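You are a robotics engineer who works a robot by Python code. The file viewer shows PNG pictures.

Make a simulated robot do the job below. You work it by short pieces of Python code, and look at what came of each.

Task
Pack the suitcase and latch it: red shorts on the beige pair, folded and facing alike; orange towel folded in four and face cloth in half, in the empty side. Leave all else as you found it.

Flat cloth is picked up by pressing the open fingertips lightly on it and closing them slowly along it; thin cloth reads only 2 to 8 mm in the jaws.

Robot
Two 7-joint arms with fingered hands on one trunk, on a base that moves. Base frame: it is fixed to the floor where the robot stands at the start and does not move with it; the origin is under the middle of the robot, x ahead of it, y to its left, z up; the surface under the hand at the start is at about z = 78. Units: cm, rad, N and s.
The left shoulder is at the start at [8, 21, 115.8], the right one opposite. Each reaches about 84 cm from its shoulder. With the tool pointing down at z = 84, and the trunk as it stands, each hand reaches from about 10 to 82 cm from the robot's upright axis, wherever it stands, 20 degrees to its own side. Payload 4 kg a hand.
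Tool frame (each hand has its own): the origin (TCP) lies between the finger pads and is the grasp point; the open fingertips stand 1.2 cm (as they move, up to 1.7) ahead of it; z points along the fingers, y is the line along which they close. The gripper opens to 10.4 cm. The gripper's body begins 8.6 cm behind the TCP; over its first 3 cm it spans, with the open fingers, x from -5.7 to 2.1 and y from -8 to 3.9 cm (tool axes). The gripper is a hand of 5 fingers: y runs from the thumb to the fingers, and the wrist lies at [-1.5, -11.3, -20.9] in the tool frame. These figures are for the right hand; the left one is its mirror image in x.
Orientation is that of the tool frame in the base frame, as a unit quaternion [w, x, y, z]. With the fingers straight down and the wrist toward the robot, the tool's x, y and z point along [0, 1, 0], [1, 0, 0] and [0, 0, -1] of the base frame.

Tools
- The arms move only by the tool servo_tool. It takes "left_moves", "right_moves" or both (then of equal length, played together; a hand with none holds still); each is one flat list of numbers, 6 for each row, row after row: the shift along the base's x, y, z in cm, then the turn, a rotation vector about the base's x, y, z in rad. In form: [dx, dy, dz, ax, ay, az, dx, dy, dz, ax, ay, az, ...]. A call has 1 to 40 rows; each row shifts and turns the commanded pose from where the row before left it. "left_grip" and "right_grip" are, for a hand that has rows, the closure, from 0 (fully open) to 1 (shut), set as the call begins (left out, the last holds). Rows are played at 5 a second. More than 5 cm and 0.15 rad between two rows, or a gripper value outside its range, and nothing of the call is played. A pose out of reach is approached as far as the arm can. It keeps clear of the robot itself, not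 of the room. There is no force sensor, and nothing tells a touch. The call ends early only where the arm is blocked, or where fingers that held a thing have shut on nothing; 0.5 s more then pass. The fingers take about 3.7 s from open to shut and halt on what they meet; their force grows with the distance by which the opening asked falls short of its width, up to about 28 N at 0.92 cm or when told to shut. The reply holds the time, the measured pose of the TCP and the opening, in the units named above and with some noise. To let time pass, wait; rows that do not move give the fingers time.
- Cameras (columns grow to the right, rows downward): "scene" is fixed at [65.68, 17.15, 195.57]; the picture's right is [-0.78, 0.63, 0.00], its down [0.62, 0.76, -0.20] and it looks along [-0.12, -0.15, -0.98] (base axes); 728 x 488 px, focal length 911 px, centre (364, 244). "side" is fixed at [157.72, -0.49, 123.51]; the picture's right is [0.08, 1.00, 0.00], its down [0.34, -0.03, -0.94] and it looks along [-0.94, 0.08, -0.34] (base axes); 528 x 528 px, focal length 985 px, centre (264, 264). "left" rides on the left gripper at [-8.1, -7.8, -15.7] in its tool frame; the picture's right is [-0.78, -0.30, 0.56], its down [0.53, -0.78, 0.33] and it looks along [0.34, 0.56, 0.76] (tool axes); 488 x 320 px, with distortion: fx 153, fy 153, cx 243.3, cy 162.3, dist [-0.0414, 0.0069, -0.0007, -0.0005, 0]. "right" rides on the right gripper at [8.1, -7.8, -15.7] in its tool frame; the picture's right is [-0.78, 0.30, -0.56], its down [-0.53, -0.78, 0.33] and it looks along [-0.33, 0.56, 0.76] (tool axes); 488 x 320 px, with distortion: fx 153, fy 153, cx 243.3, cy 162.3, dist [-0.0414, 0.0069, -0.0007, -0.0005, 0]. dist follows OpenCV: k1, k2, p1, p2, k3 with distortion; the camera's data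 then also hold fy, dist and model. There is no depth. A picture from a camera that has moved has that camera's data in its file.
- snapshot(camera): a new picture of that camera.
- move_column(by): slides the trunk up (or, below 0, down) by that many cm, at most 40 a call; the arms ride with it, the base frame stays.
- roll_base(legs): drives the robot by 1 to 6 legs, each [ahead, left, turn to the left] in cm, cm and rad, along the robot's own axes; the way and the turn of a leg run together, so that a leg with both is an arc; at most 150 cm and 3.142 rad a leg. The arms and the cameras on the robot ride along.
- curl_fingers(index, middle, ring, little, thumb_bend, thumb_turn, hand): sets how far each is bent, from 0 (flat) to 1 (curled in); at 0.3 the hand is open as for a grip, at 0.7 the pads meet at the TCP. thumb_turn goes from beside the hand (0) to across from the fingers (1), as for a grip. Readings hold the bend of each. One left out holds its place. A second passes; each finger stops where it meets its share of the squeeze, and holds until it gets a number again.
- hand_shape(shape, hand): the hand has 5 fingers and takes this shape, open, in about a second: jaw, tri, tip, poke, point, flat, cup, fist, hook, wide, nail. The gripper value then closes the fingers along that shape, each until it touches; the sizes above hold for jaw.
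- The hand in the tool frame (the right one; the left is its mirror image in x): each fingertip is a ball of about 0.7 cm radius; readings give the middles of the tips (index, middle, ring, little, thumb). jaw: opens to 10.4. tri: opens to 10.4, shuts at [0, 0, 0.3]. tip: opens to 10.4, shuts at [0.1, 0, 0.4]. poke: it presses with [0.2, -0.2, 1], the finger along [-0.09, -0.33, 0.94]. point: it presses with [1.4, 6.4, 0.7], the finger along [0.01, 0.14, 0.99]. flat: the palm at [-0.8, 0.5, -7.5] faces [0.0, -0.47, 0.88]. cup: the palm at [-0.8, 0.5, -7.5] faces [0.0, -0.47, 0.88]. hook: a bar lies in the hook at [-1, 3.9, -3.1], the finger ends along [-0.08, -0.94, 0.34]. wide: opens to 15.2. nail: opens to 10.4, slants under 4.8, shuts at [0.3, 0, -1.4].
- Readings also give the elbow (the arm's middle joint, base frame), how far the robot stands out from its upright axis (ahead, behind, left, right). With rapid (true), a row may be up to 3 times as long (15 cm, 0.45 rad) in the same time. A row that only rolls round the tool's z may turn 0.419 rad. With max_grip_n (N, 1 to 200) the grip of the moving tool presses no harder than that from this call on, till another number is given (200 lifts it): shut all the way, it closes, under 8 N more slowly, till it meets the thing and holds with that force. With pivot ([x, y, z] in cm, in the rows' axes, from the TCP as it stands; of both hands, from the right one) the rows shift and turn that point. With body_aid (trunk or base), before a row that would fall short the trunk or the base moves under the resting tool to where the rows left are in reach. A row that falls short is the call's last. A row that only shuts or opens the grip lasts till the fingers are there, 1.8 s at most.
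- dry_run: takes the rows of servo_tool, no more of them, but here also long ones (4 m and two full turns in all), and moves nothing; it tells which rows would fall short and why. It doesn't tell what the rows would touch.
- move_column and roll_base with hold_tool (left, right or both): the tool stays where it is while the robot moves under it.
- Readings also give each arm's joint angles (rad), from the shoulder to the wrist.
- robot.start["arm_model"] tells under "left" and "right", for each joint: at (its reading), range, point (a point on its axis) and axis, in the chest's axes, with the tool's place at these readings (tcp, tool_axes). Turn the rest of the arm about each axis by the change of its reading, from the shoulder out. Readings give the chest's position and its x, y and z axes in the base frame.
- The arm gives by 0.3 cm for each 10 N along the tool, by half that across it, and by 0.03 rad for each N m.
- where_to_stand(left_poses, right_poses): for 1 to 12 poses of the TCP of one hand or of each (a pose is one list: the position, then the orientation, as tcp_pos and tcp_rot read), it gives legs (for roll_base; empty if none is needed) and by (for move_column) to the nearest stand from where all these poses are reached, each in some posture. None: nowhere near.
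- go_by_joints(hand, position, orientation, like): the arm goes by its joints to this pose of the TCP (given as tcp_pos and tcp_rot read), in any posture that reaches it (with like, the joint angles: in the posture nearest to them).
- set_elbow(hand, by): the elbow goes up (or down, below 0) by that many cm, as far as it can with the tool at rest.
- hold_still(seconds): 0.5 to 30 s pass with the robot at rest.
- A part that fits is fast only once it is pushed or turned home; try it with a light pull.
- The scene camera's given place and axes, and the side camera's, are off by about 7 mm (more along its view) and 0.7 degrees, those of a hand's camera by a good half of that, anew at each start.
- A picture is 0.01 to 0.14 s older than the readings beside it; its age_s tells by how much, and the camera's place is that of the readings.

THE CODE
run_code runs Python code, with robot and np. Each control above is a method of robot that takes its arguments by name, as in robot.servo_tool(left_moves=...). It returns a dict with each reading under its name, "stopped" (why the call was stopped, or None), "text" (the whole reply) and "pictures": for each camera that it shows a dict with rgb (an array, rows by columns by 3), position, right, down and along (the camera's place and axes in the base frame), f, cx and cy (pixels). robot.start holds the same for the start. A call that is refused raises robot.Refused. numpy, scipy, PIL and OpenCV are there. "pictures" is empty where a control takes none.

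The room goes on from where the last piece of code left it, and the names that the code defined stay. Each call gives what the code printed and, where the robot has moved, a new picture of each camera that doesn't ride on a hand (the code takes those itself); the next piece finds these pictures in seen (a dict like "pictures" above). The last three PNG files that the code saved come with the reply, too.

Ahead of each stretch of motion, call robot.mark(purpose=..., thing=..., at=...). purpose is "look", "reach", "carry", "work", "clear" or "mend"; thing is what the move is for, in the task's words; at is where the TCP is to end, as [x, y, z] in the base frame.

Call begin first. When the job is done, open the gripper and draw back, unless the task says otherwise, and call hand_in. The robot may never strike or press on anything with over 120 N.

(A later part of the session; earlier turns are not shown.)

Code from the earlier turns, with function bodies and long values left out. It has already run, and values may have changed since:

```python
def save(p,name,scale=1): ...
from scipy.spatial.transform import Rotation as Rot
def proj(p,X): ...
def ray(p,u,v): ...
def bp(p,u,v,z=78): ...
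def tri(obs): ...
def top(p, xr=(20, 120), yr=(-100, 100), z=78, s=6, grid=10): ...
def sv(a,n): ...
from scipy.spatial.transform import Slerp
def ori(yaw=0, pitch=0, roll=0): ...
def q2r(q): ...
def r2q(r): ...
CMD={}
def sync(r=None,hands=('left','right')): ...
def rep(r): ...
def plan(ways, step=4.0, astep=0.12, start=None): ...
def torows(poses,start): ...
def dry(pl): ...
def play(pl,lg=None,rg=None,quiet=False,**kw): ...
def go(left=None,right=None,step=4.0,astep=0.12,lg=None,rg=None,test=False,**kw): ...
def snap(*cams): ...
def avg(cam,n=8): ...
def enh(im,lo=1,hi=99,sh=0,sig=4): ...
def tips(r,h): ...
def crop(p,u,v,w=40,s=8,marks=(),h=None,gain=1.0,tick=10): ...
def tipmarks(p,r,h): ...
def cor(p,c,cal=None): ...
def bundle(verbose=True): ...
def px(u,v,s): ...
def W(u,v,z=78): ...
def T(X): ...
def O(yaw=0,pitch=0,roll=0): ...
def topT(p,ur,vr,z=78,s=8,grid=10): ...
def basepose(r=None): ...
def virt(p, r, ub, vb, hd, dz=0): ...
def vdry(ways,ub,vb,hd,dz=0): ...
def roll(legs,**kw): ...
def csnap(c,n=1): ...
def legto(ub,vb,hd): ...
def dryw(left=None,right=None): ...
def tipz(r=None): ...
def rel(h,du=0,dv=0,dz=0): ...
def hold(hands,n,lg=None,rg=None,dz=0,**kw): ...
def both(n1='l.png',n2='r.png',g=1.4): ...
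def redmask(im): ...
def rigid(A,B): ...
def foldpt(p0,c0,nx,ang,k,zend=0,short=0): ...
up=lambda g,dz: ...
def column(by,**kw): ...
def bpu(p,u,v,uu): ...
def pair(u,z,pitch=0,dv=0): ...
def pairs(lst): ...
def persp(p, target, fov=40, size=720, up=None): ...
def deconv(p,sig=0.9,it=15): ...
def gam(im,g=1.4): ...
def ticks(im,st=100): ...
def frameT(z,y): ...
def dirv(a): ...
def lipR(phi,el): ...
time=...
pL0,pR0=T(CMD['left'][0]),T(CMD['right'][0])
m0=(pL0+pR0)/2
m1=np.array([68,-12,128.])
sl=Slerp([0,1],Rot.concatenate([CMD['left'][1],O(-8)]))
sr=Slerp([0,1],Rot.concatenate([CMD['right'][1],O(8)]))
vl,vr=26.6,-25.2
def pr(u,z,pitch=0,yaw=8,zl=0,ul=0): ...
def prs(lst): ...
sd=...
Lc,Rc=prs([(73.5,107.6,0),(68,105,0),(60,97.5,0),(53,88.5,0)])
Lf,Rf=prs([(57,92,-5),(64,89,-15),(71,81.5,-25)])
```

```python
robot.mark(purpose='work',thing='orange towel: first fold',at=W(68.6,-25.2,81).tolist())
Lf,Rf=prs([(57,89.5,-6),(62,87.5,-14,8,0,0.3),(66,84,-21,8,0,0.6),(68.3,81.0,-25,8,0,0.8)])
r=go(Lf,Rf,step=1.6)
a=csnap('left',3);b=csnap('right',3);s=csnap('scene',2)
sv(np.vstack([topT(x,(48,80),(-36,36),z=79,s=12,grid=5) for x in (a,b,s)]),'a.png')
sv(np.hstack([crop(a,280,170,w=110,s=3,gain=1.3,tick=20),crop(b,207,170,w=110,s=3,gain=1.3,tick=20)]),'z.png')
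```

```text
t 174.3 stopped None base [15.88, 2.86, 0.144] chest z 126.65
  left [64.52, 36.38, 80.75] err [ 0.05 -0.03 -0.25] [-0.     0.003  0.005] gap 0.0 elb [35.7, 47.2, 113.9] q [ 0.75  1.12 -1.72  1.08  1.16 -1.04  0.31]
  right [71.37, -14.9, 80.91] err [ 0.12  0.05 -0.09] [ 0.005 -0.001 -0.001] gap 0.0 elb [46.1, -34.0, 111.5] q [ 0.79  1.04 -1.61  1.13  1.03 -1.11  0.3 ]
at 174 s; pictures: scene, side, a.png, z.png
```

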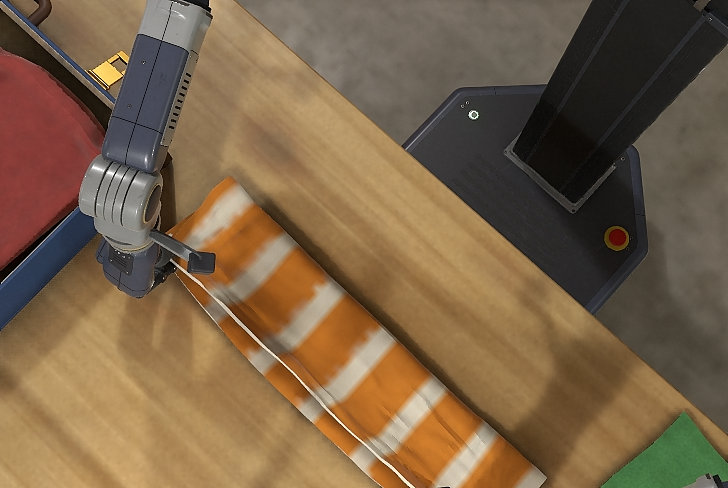

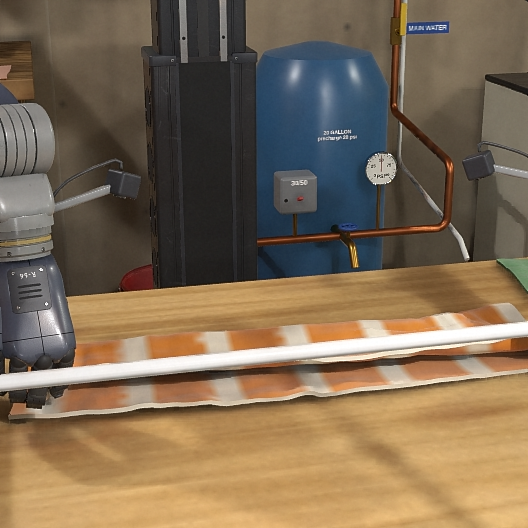

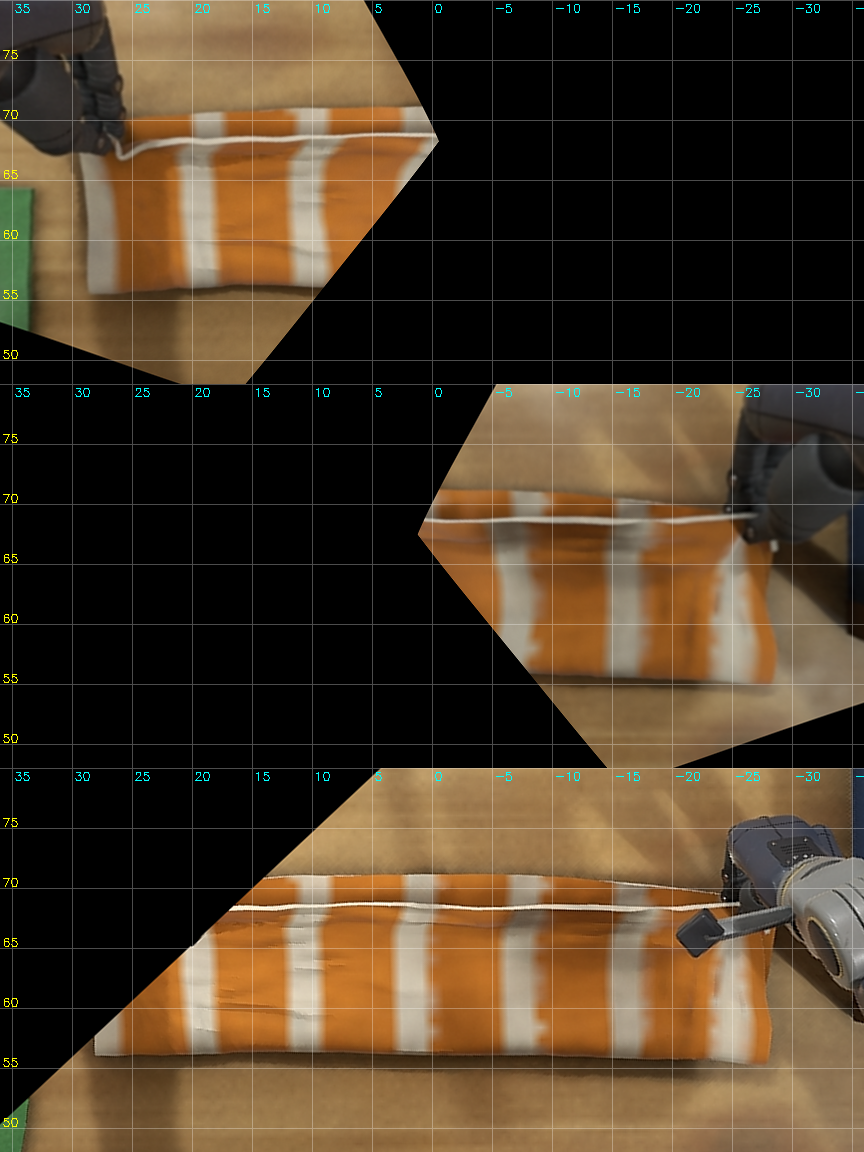

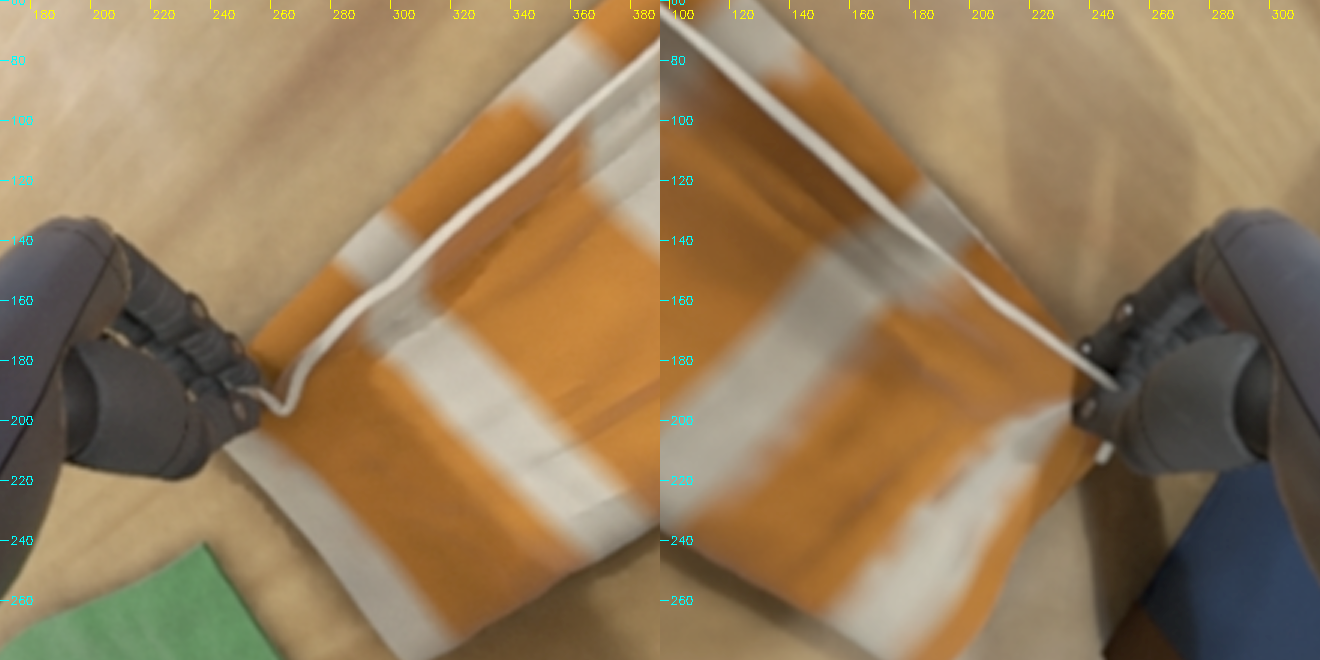

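```python
Lf,Rf=prs([(68.9,80.9,-25,8,0,0.9)])
r=go(Lf,Rf,quiet=True)
robot.mark(purpose='clear',thing='orange towel',at=W(74,-25,90).tolist())
r=hold(['left','right'],5,lg=0.72,rg=0.72,quiet=True)
Lf,Rf=prs([(71.5,80.6,-12,8,0,0.9),(75,80.6,-4,8,0,0.9),(74,90,0,8,0,0)])
r=go(Lf,Rf,step=[1.3,1.3,3])
a=csnap('left',3);b=csnap('right',3);s=csnap('scene',2)
sv(np.vstack([topT(x,(48,80),(-36,36),z=79,s=12,grid=5) for x in (a,b,s)]),'a.png')
```

```text
t 180.2 stopped None base [15.88, 2.86, 0.144] chest z 126.69
  left [69.26, 37.16, 89.8] err [-0.06  0.04 -0.2 ] [-0.     0.003  0.002] gap 2.89 elb [30.5, 50.7, 115.5] q [ 0.98  1.18 -1.7   1.43  0.89 -0.81  0.52]
  right [76.9, -14.06, 89.92] err [ 0.01  0.06 -0.08] [ 0.003 -0.002  0.   ] gap 3.1 elb [42.6, -37.6, 112.0] q [ 0.99  1.06 -1.57  1.44  0.81 -0.89  0.43]
at 180 s; pictures: scene, side, a.png
```

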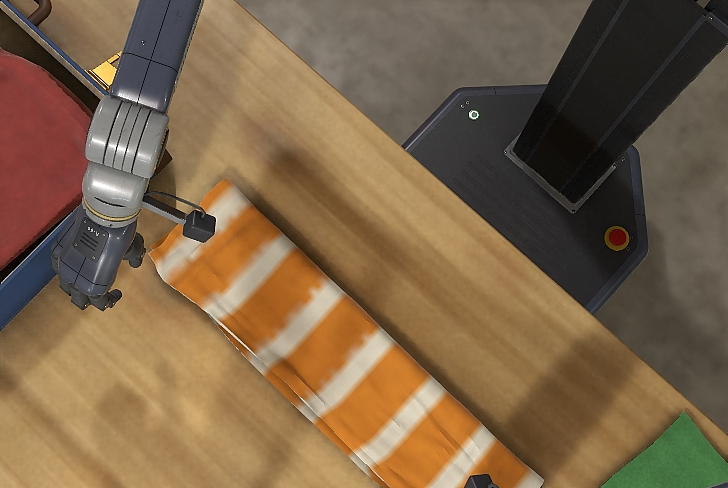

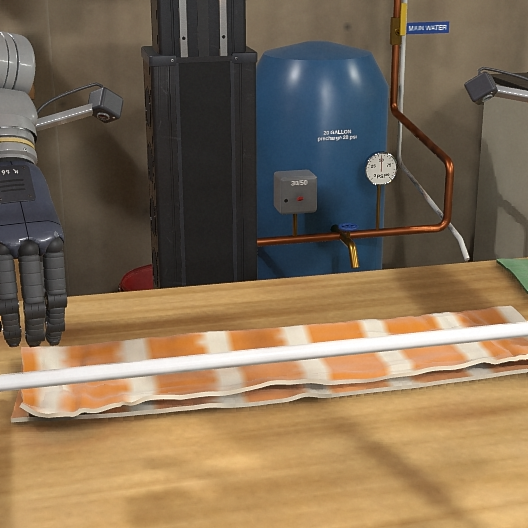

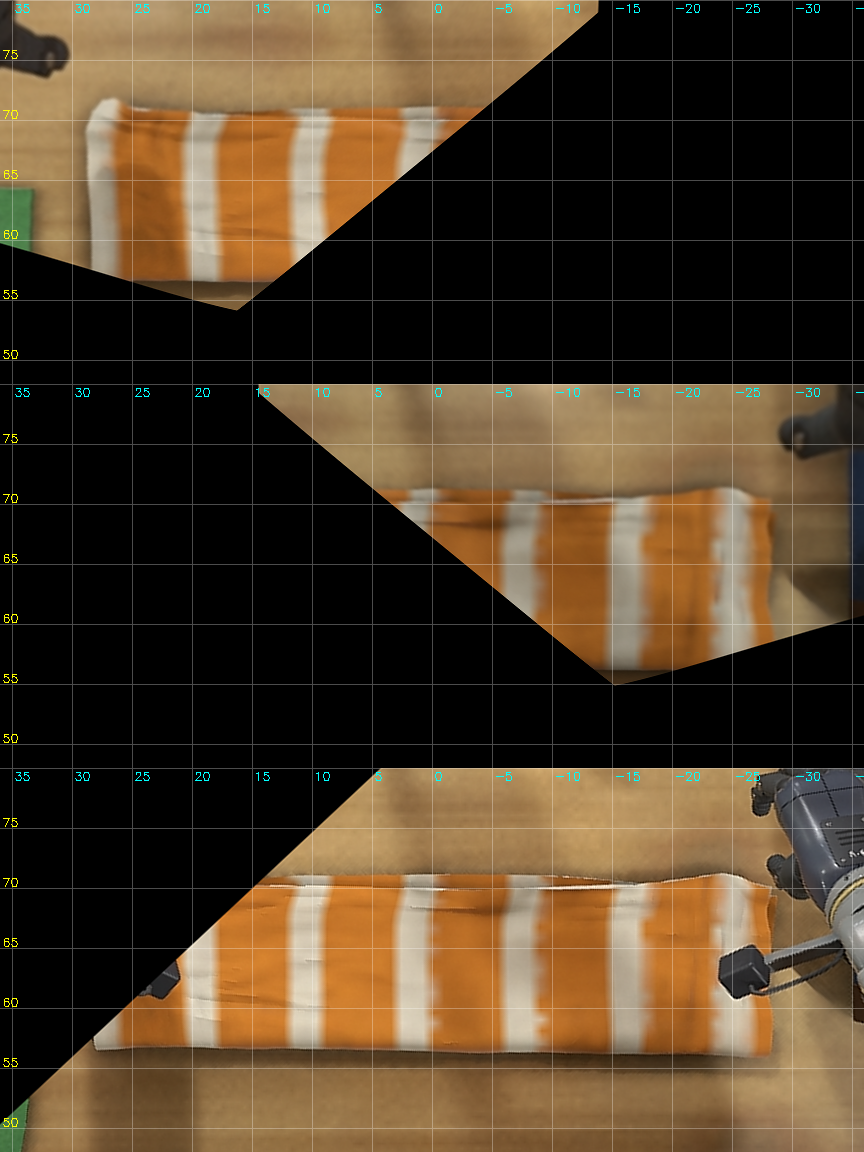

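```python
gR=(W(63.5,0.1,79.2),O(90))
Lc=[(W(69,25,97),O(-35)),(W(66,25,100),O(-50)),(W(66,25,100),O(-50))]
Rc=[(W(66,-6,88),O(70)),up(gR,3.5),gR]
if dryw(Lc,Rc):
    robot.mark(purpose='reach',thing='orange towel, middle',at=gR[0].tolist())
    r=go(Lc,Rc,step=[3,2.2,1.0],rg=0.42); tipz()
    b=csnap('right',3);a=csnap('left',3);save(a,'l.png',2);sv(crop(b,237,190,w=90,s=4,gain=1.2,tick=20),'z.png')
```

```text
every row is in reach
t 185.0 stopped None base [15.88, 2.86, 0.144] chest z 126.62
  left [61.68, 34.46, 99.81] err [ 0.04  0.09 -0.19] [-0.003 -0.003 -0.002] gap 2.89 elb [25.8, 53.6, 120.2] q [ 1.17  1.35 -1.57  1.61  1.66 -1.   -0.53]
  right [62.85, 9.57, 79.63] err [0.05 0.19 0.43] [ 0.008 -0.001 -0.002] gap 6.05 elb [49.1, -25.3, 108.6] q [ 0.43  0.92 -1.59  1.08  1.6  -0.88 -1.12]
  tips left [[66.99, 22.99, 99.34], [68.27, 24.09, 99.39], [69.55, 25.2, 99.74], [70.9, 26.03, 101.04], [64.59, 26.83, 99.56]] [0.59, 0.58, 0.58, 0.59, 0.58, 1.0]
  tips right [[63.02, 3.87, 79.2], [64.7, 3.92, 79.2], [66.41, 4.09, 79.77], [67.75, 4.24, 80.88], [63.52, -3.47, 79.35]] [0.47, 0.47, 0.47, 0.47, 0.46, 0.99]
at 185 s; pictures: scene, side, l.png, z.png
```

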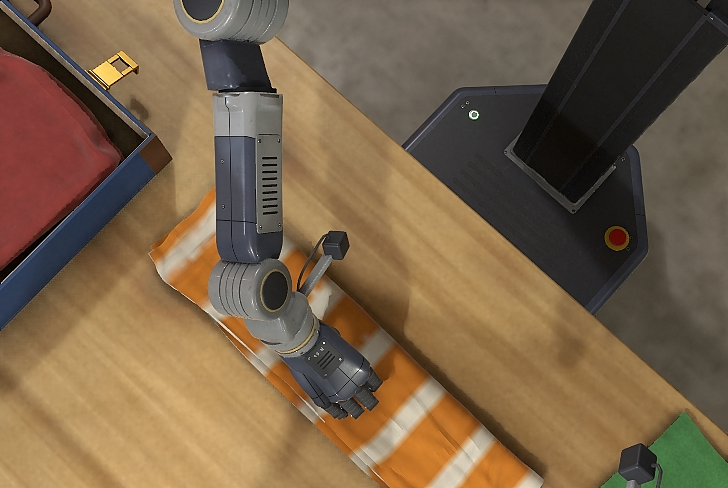

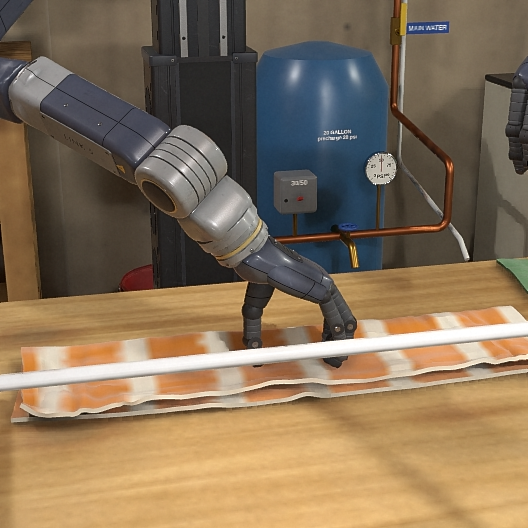

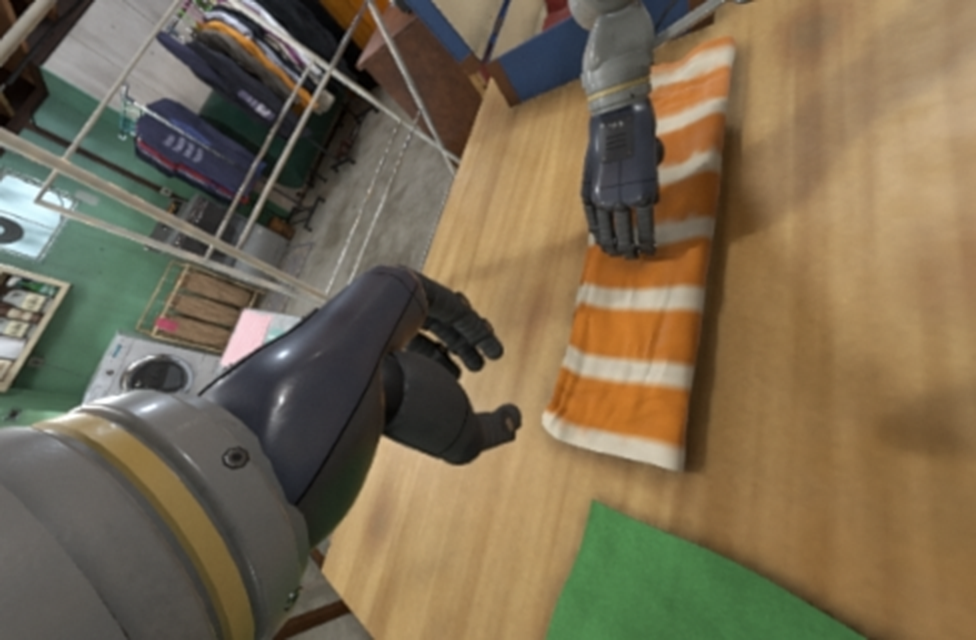

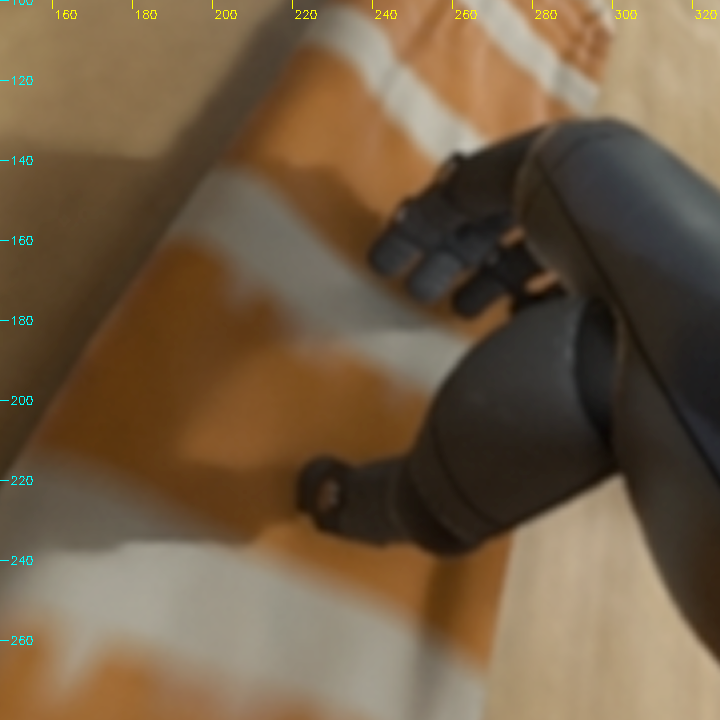

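```python
r=hold(['right'],12,rg=1,dz=0.2); 
s=csnap('scene',2); sd0=csnap('side')
robot.mark(purpose='carry',thing='orange towel into the empty side',at=W(66.3,-83,81.5).tolist())
r=go(None,[rel('right',dz=12)],step=2)
a=csnap('left',2);save(a,'l.png',2)
sv(topT(s,(48,80),(-36,36),z=79,s=12,grid=5),'a.png');save(sd0,'b.png',1.5)
```

```text
t 187.9 stopped None base [15.88, 2.86, 0.144] chest z 126.61
  left [61.69, 34.54, 99.81] err [ 0.05  0.17 -0.19] [-0.003 -0.003 -0.002] gap 2.89 elb [25.8, 53.6, 120.2] q [ 1.17  1.35 -1.57  1.61  1.66 -1.   -0.53]
  right [62.8, 9.73, 79.73] err [-0.    0.35  0.33] [ 0.008 -0.001  0.002] gap 0.86 elb [49.1, -25.3, 108.6] q [ 0.43  0.92 -1.59  1.08  1.6  -0.88 -1.12]
t 190.1 stopped None base [15.88, 2.86, 0.144] chest z 126.71
  left [61.74, 34.5, 99.8] err [ 0.1   0.13 -0.2 ] [-0.004 -0.002 -0.002] gap 2.89 elb [25.7, 53.6, 120.2] q [ 1.17  1.35 -1.57  1.61  1.66 -1.   -0.53]
  right [62.8, 9.48, 91.34] err [-0.    0.1  -0.06] [ 0.004  0.    -0.   ] gap 0.0 elb [51.5, -28.2, 114.2] q [ 0.5   1.14 -1.57  1.35  1.63 -1.01 -0.86]
at 190 s; pictures: scene, side, l.png, a.png, b.png
```

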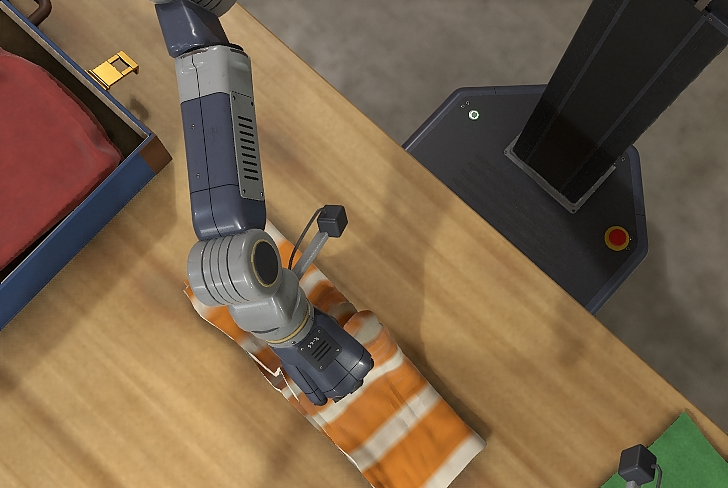

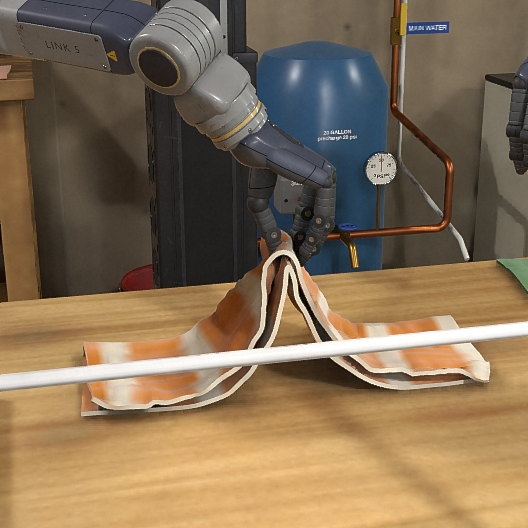

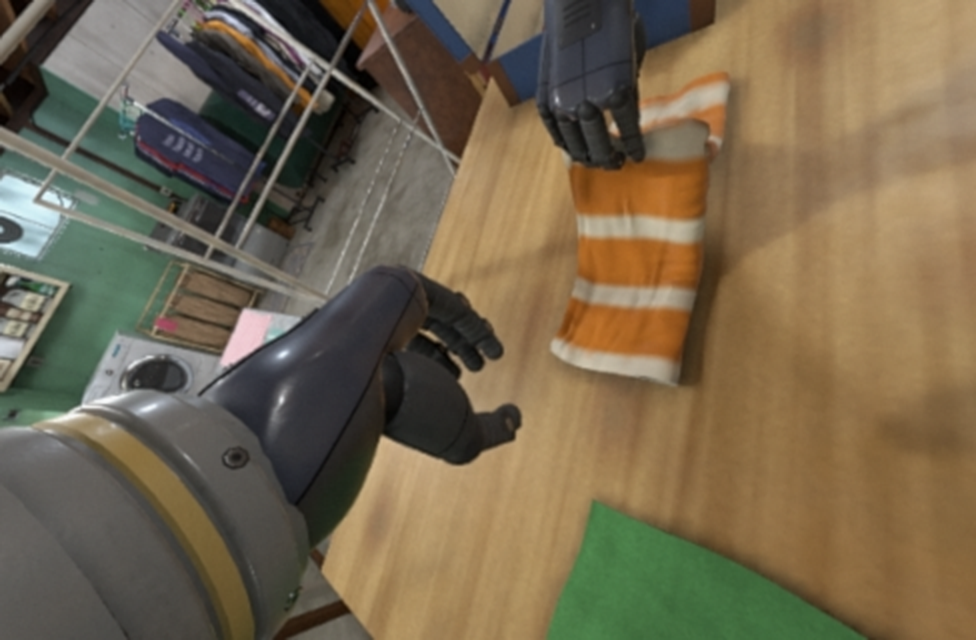

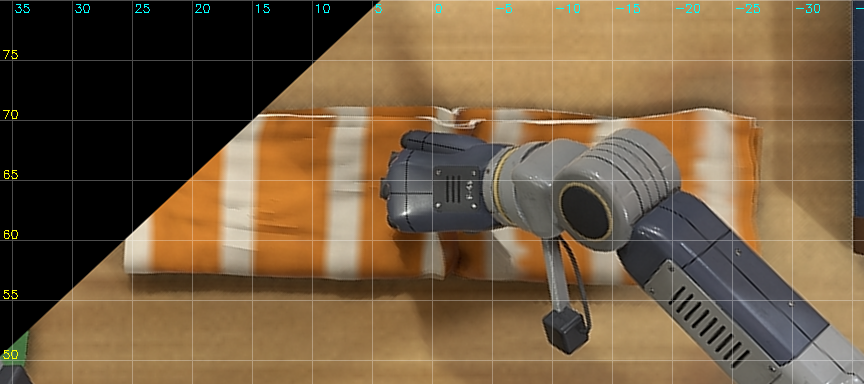

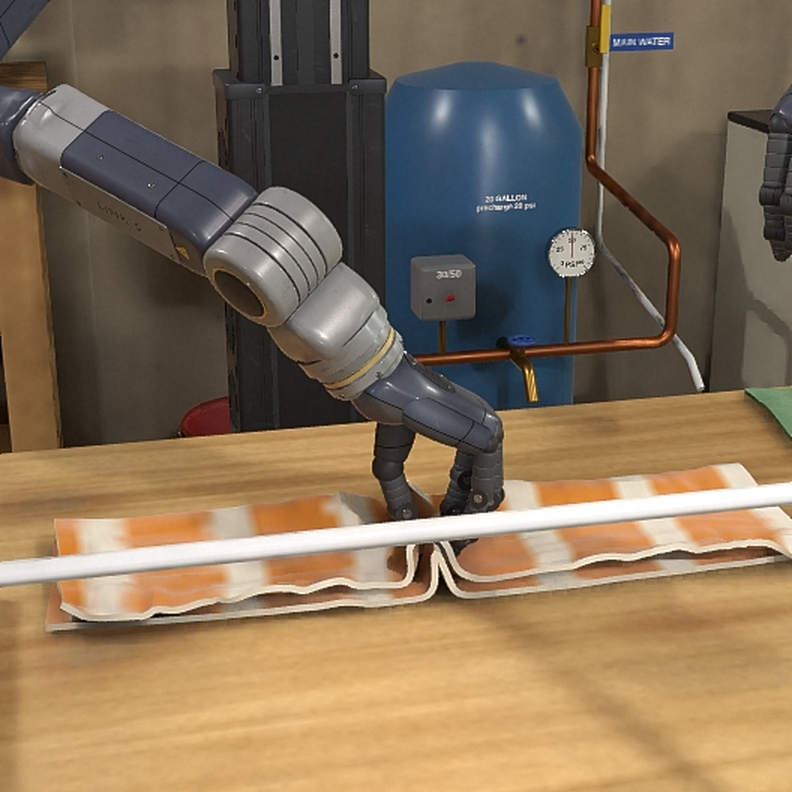

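```python
stand=(22,-60,0)
hR=(W(80,-82.3,119),O(0)); hL=(W(72,-54,108),O(-50))
La=[(CMD['left'][0],CMD['left'][1]),virt(*hL,*stand)];Ra=[(W(63.5,0,109),O(90)),virt(*hR,*stand)]
print(T(La[1][0]),T(Ra[1][0]))
d=vdry({'left':[hL]*4,'right':[hR,(W(92.5,-82.3,106),O(0)),(W(80,-82.3,101),O(0)),(W(66,-82.3,81.5),O(0,10))]},*stand)
if dryw(La,Ra):
    r=go(La,Ra,step=[2.6,2.0],astep=0.11)
    time.sleep(2)
    sd=csnap('side');a=csnap('left');save(a,'l.png',2);save(sd,'a.png',1.5)
```

```text
[ 66.14   6.38 108.  ] [ 74.07 -21.94 119.  ]
(22, -60, 0, 0) every row is in reach
every row is in reach
t 195.6 stopped None base [15.88, 2.86, 0.144] chest z 126.73
  left [64.58, 15.91, 107.77] err [ 0.08 -0.06 -0.23] [0.    0.    0.001] gap 2.89 elb [38.7, 48.6, 126.6] q [ 0.7   1.57 -1.5   1.71  1.48 -1.    0.16]
  right [76.56, -10.84, 118.97] err [ 0.08  0.05 -0.03] [-0.001 -0.004 -0.002] gap 0.0 elb [48.2, -37.3, 131.4] q [ 0.84  1.74 -1.27  1.52  1.31 -1.38  0.71]
at 198 s; pictures: scene, side, l.png, a.png
```

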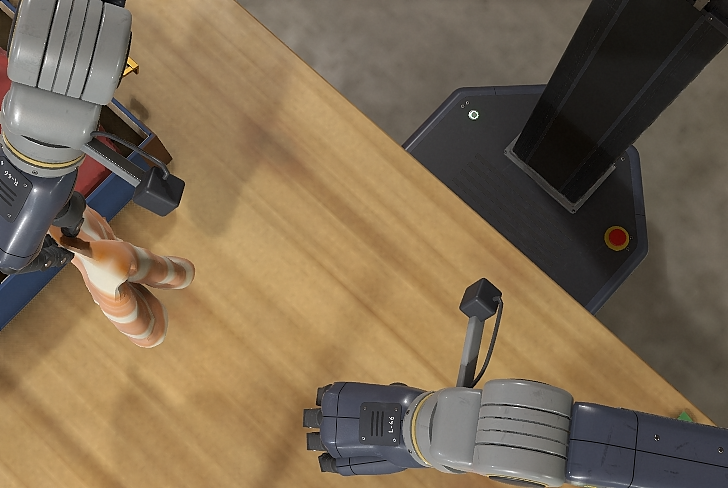

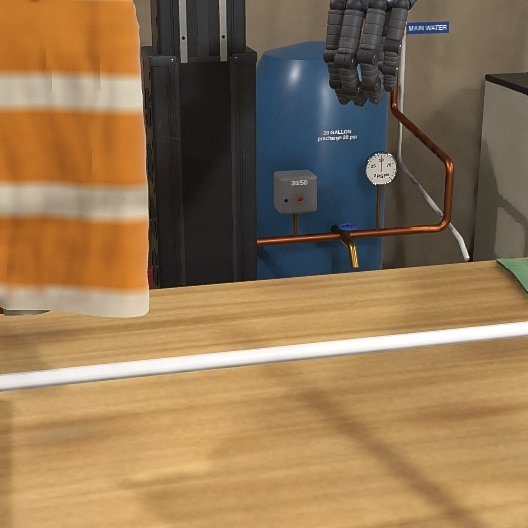

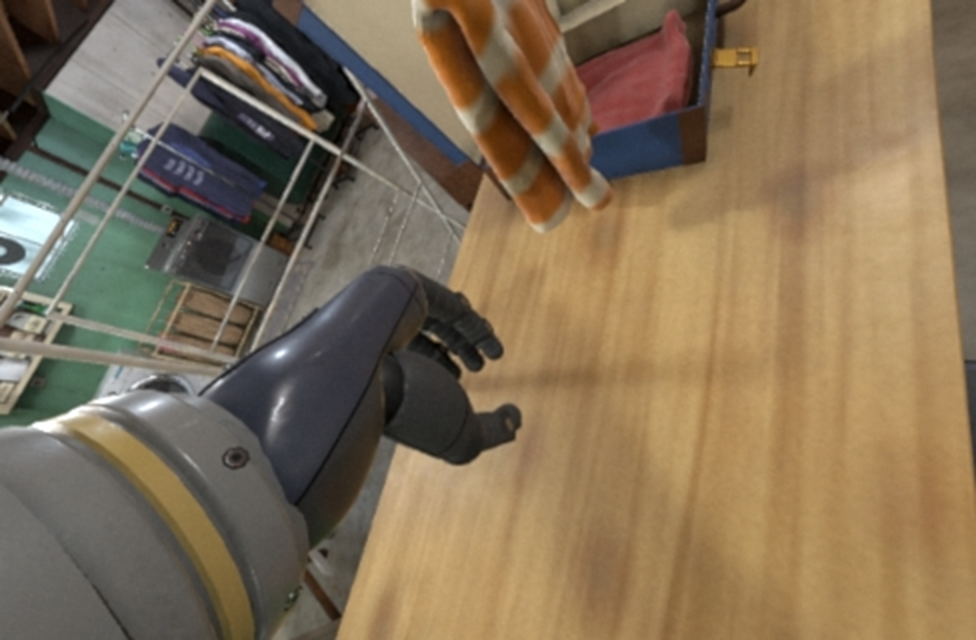

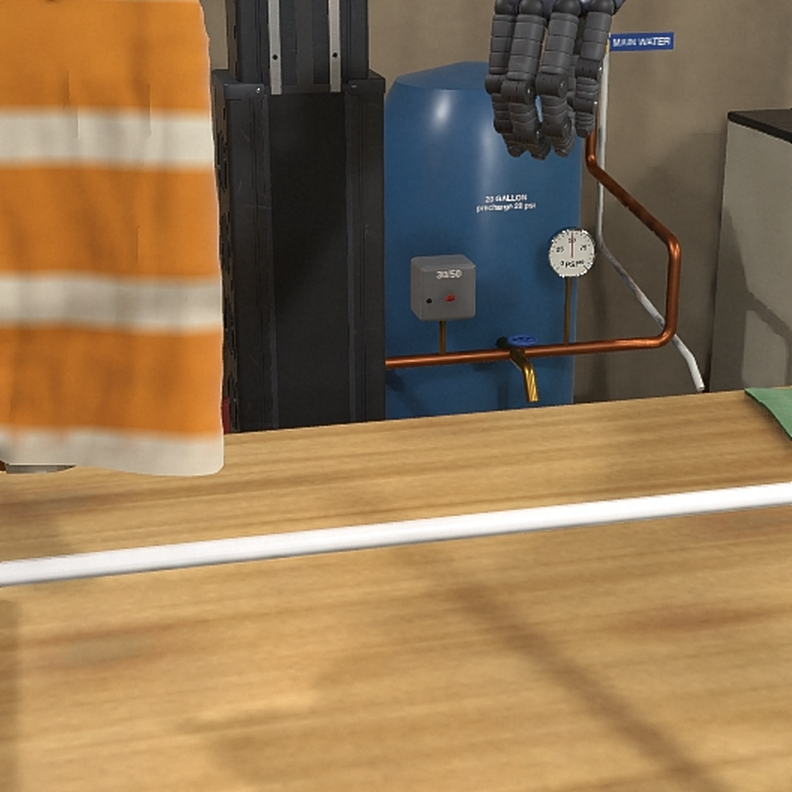

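```python
print('bottom',T(tri([(sd,147,315),(a,*px(543,232,2))])[0]))
r=roll([legto(*stand)])
time.sleep(3)
a=csnap('left',2);b=csnap('right',2);save(a,'l.png',2);save(b,'r.png',2)
sv(np.hstack([topT(x,(50,102),(-102,-60),z=87.8,s=14,grid=5) for x in (a,b)]),'a.png')
```

```text
bottom [ 76.19 -16.16  90.74]
t 202.0 stopped None base [30.78, -55.9, 0.158] chest z 126.82
  left [79.47, -42.31, 107.78] err [0. 0. 0.] [0. 0. 0.] gap 2.89 elb [53.3, -10.0, 127.2] q [ 0.7   1.59 -1.51  1.71  1.5  -0.98  0.16]
  right [91.66, -68.89, 118.98] err [0. 0. 0.] [0. 0. 0.] gap 0.0 elb [64.4, -95.3, 128.9] q [ 0.82  1.66 -1.19  1.52  1.23 -1.46  0.69]
  stand [ 22.28 -59.8 ] 0.7  L [ 72.44 -53.47 107.78]  R [ 80.61 -81.54 118.98]
at 204 s; pictures: scene, side, l.png, r.png, a.png
```

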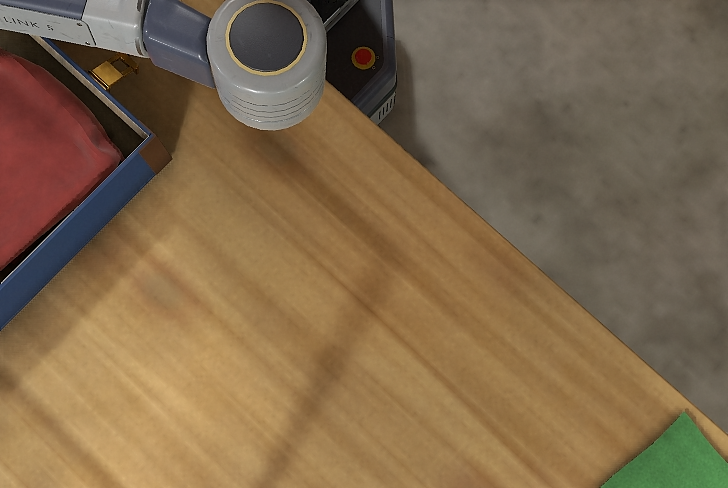

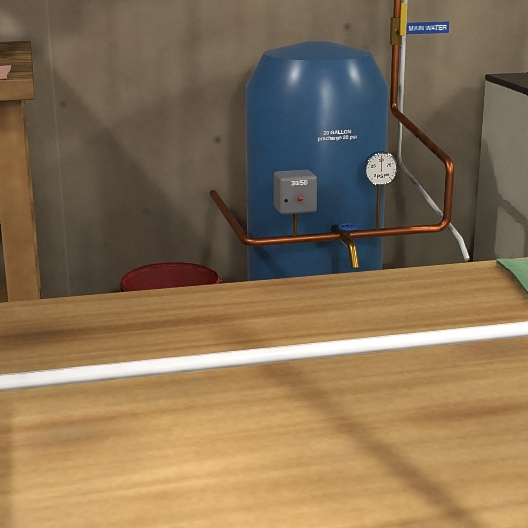

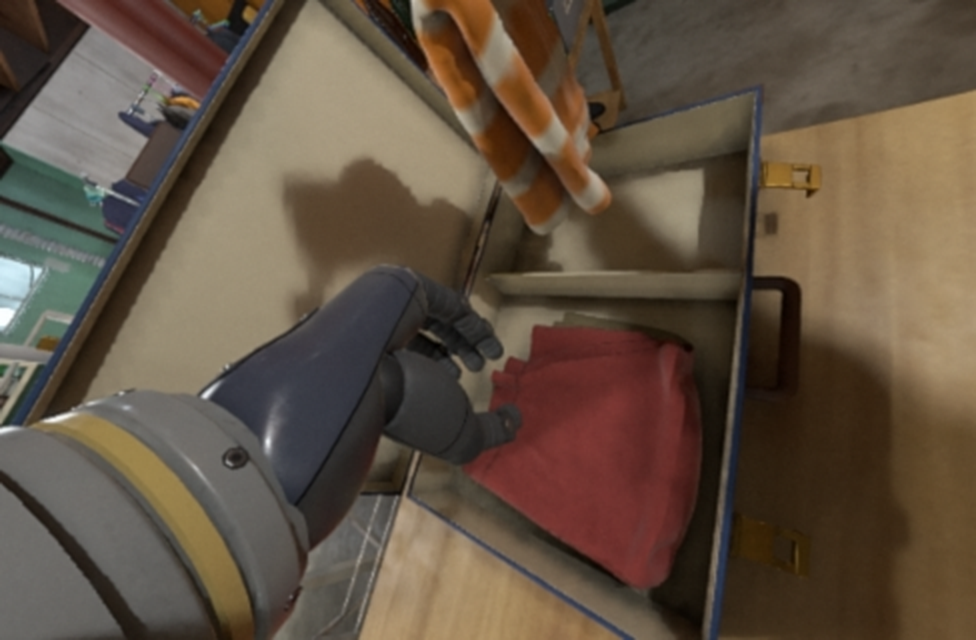

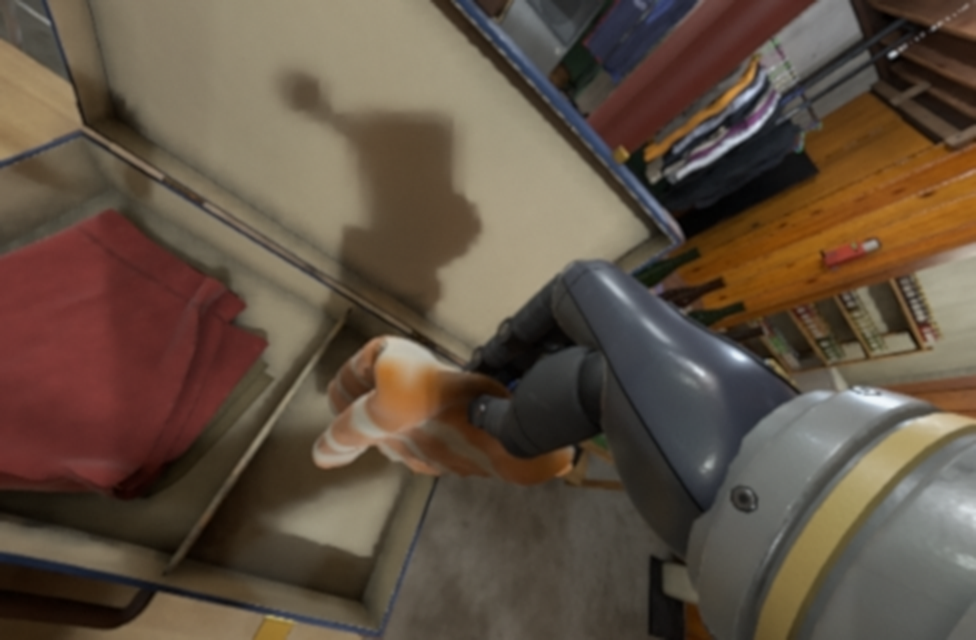

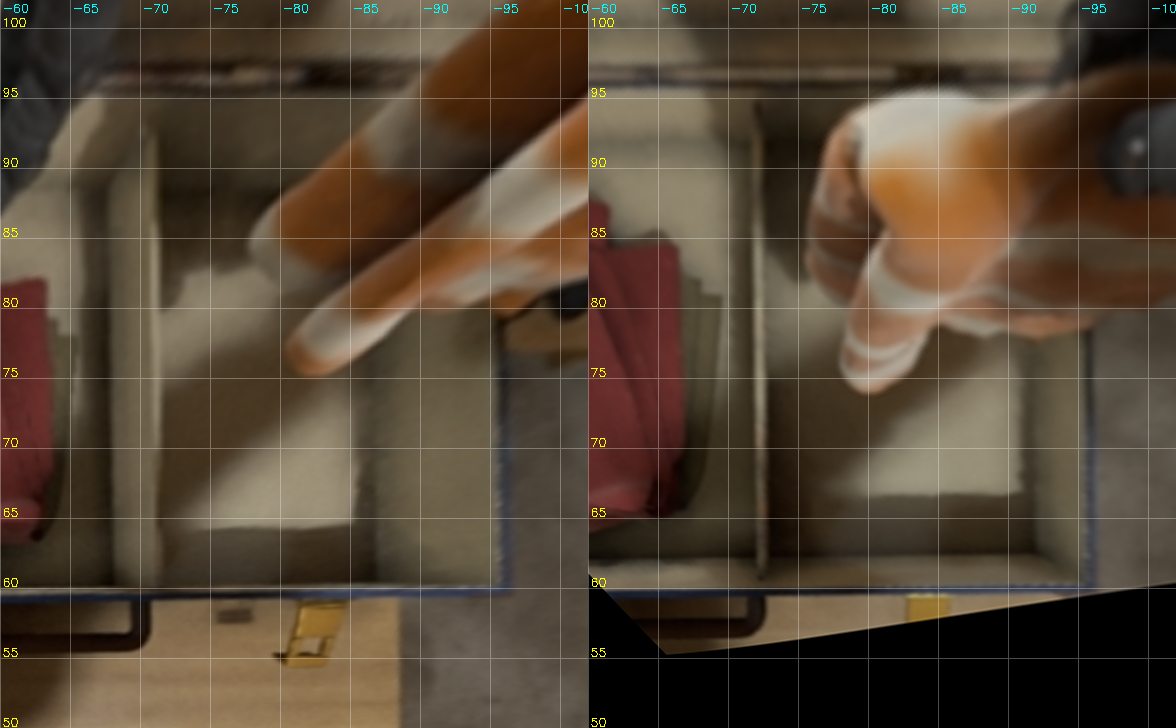

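```python
vr=-82.9
def rp(u,z,pitch=0,yaw=0): return (W(u,vr,z),O(yaw,pitch))
Rc=[rp(86.5,114),rp(88,108.8),rp(93.5,108),rp(94,106)]
Rd=[rp(87,105.2),rp(80,102.8),rp(74,97.5),rp(69,89.5)]
if dryw(None,Rc+Rd+[rp(66,81.7)]):
    r=go(None,Rc,step=[1.8,1.5,1.4,1.1])
    a0=csnap('left',2)
    r=go(None,Rd,step=1.6)
    a=csnap('left',2);b=csnap('right',2);save(b,'r.png',2)
    sv(np.hstack([crop(x,300,90,w=110,h=90,s=3.3,gain=1.3,tick=20) for x in(a0,a)]),'l.png')
    sv(topT(b,(55,102),(-102,-65),z=79.5,s=16,grid=5),'a.png')
```

```text
every row is in reach
t 207.2 stopped None base [30.78, -55.92, 0.158] chest z 126.75
  left [79.5, -42.44, 107.8] err [ 0.03 -0.13  0.02] [ 0.002  0.001 -0.002] gap 2.89 elb [53.3, -10.0, 127.2] q [ 0.7   1.59 -1.51  1.71  1.5  -0.99  0.16]
  right [105.12, -68.46, 105.94] err [ 0.02 -0.18 -0.06] [ 0.003  0.    -0.002] gap 0.0 elb [68.9, -88.1, 123.0] q [ 0.53  1.46 -1.33  0.92  1.08 -1.09  0.42]
t 212.2 stopped None base [30.78, -55.92, 0.158] chest z 126.87
  left [79.48, -42.46, 107.8] err [ 0.01 -0.15  0.02] [ 0.002  0.001 -0.002] gap 2.89 elb [53.4, -10.0, 127.2] q [ 0.7   1.59 -1.51  1.71  1.5  -0.98  0.16]
  right [80.36, -71.98, 89.51] err [-0.01 -0.05  0.01] [ 0.003  0.    -0.002] gap 0.0 elb [51.5, -99.5, 111.6] q [ 1.27  1.02 -1.88  1.9   0.46 -1.04  0.9 ]
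at 212 s; pictures: scene, side, r.png, l.png, a.png
```

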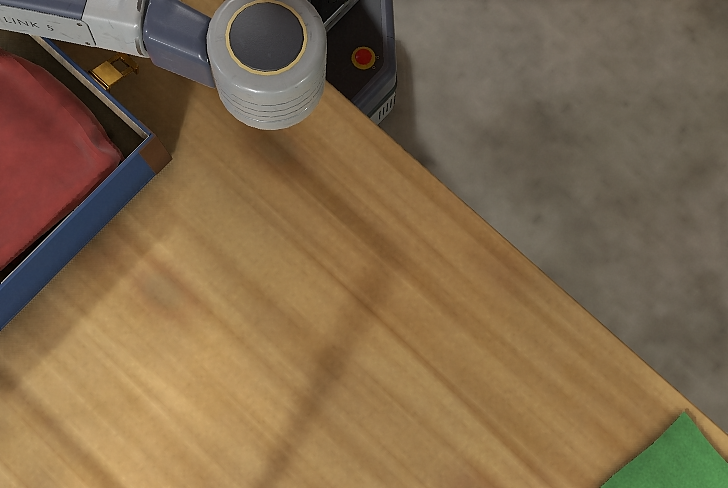

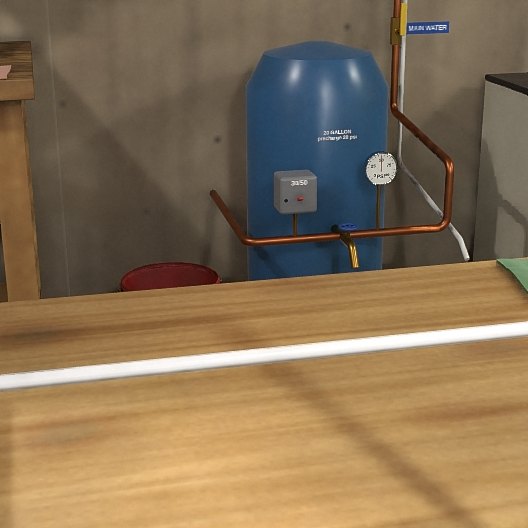

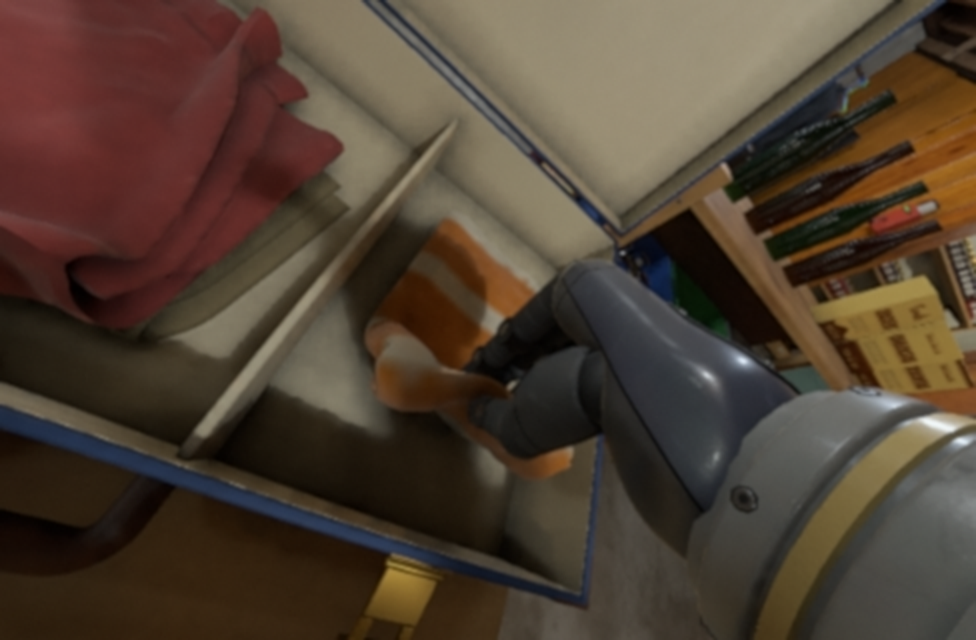

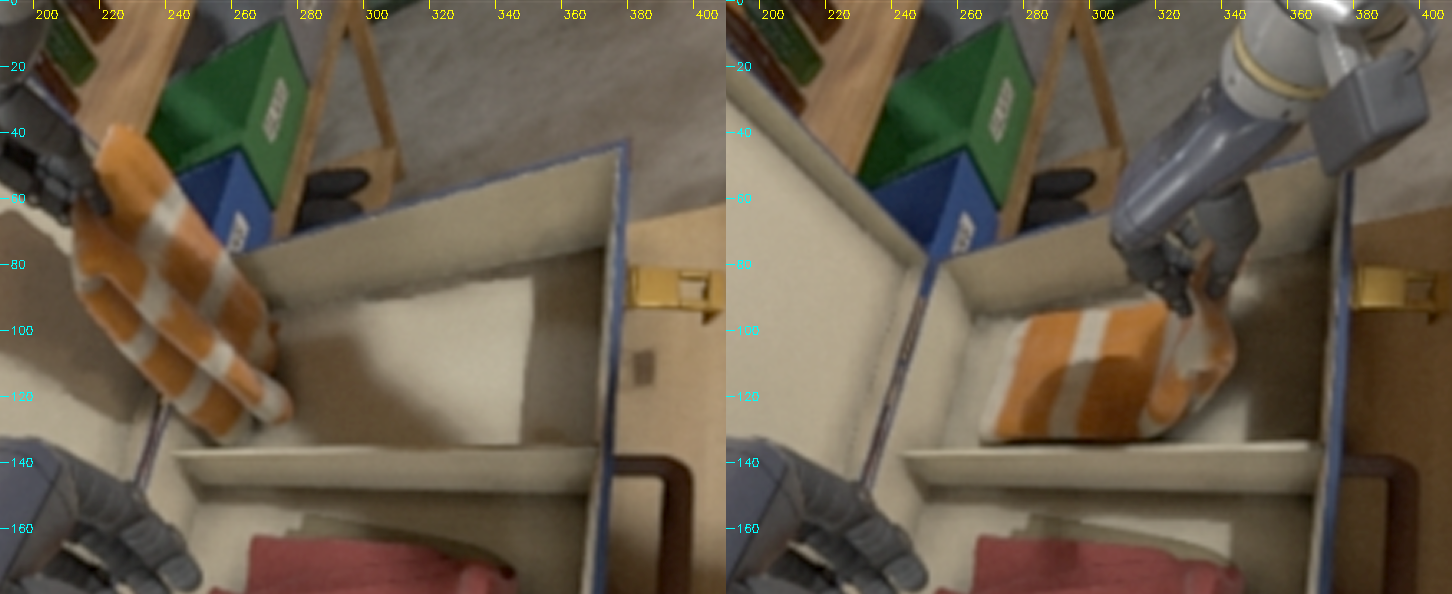

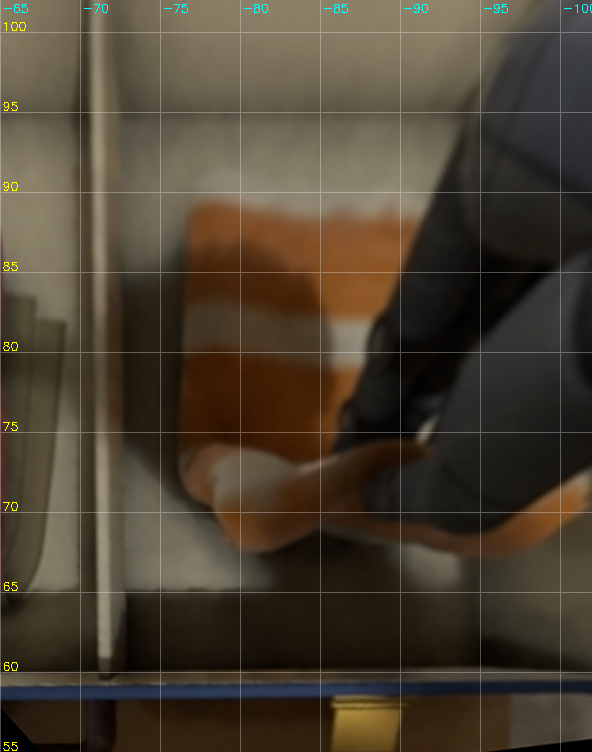

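```python
r=go(None,[rp(66.5,85.5),rp(65.7,82.0)],step=[1.4,1.2])
a0=csnap('left',2)
robot.mark(purpose='clear',thing='orange towel',at=W(68,-82,102).tolist())
r=hold(['right'],6,rg=0.7,quiet=True)
r=go(None,[rp(66.2,87),rp(68,101)],step=[1.6,3])
a=csnap('left',4);b=csnap('right',4);save(b,'r.png',2)
sv(np.hstack([crop(x,320,100,w=80,h=60,s=4.5,gain=1.3,tick=20) for x in(a0,a)]),'l.png')
sv(np.hstack([gam(topT(x,(55,102),(-102,-65),z=80,s=16,grid=5),1.3) for x in (a,b)]),'a.png')
```

```text
t 214.2 stopped None base [30.78, -55.92, 0.158] chest z 126.75
  left [79.41, -42.44, 107.83] err [-0.06 -0.13  0.05] [ 0.    -0.    -0.002] gap 2.89 elb [53.4, -10.0, 127.2] q [ 0.7   1.59 -1.51  1.71  1.5  -0.99  0.16]
  right [77.03, -72.54, 82.21] err [-0.08 -0.13  0.21] [ 0.002 -0.001 -0.004] gap 0.0 elb [47.4, -98.8, 108.6] q [ 1.42  0.89 -2.11  1.82  0.22 -0.89  0.95]
t 218.7 stopped None base [30.78, -55.92, 0.158] chest z 126.91
  left [79.49, -42.45, 107.78] err [ 0.02 -0.14  0.  ] [ 0.002  0.001 -0.002] gap 2.89 elb [53.4, -10.0, 127.2] q [ 0.7   1.58 -1.52  1.71  1.5  -0.98  0.16]
  right [79.4, -72.2, 101.01] err [ 0.02 -0.12  0.01] [-0.     0.003 -0.004] gap 3.0 elb [53.8, -101.3, 117.2] q [ 1.22  1.24 -1.59  2.09  0.78 -1.29  0.89]
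at 219 s; pictures: scene, side, r.png, l.png, a.png
```

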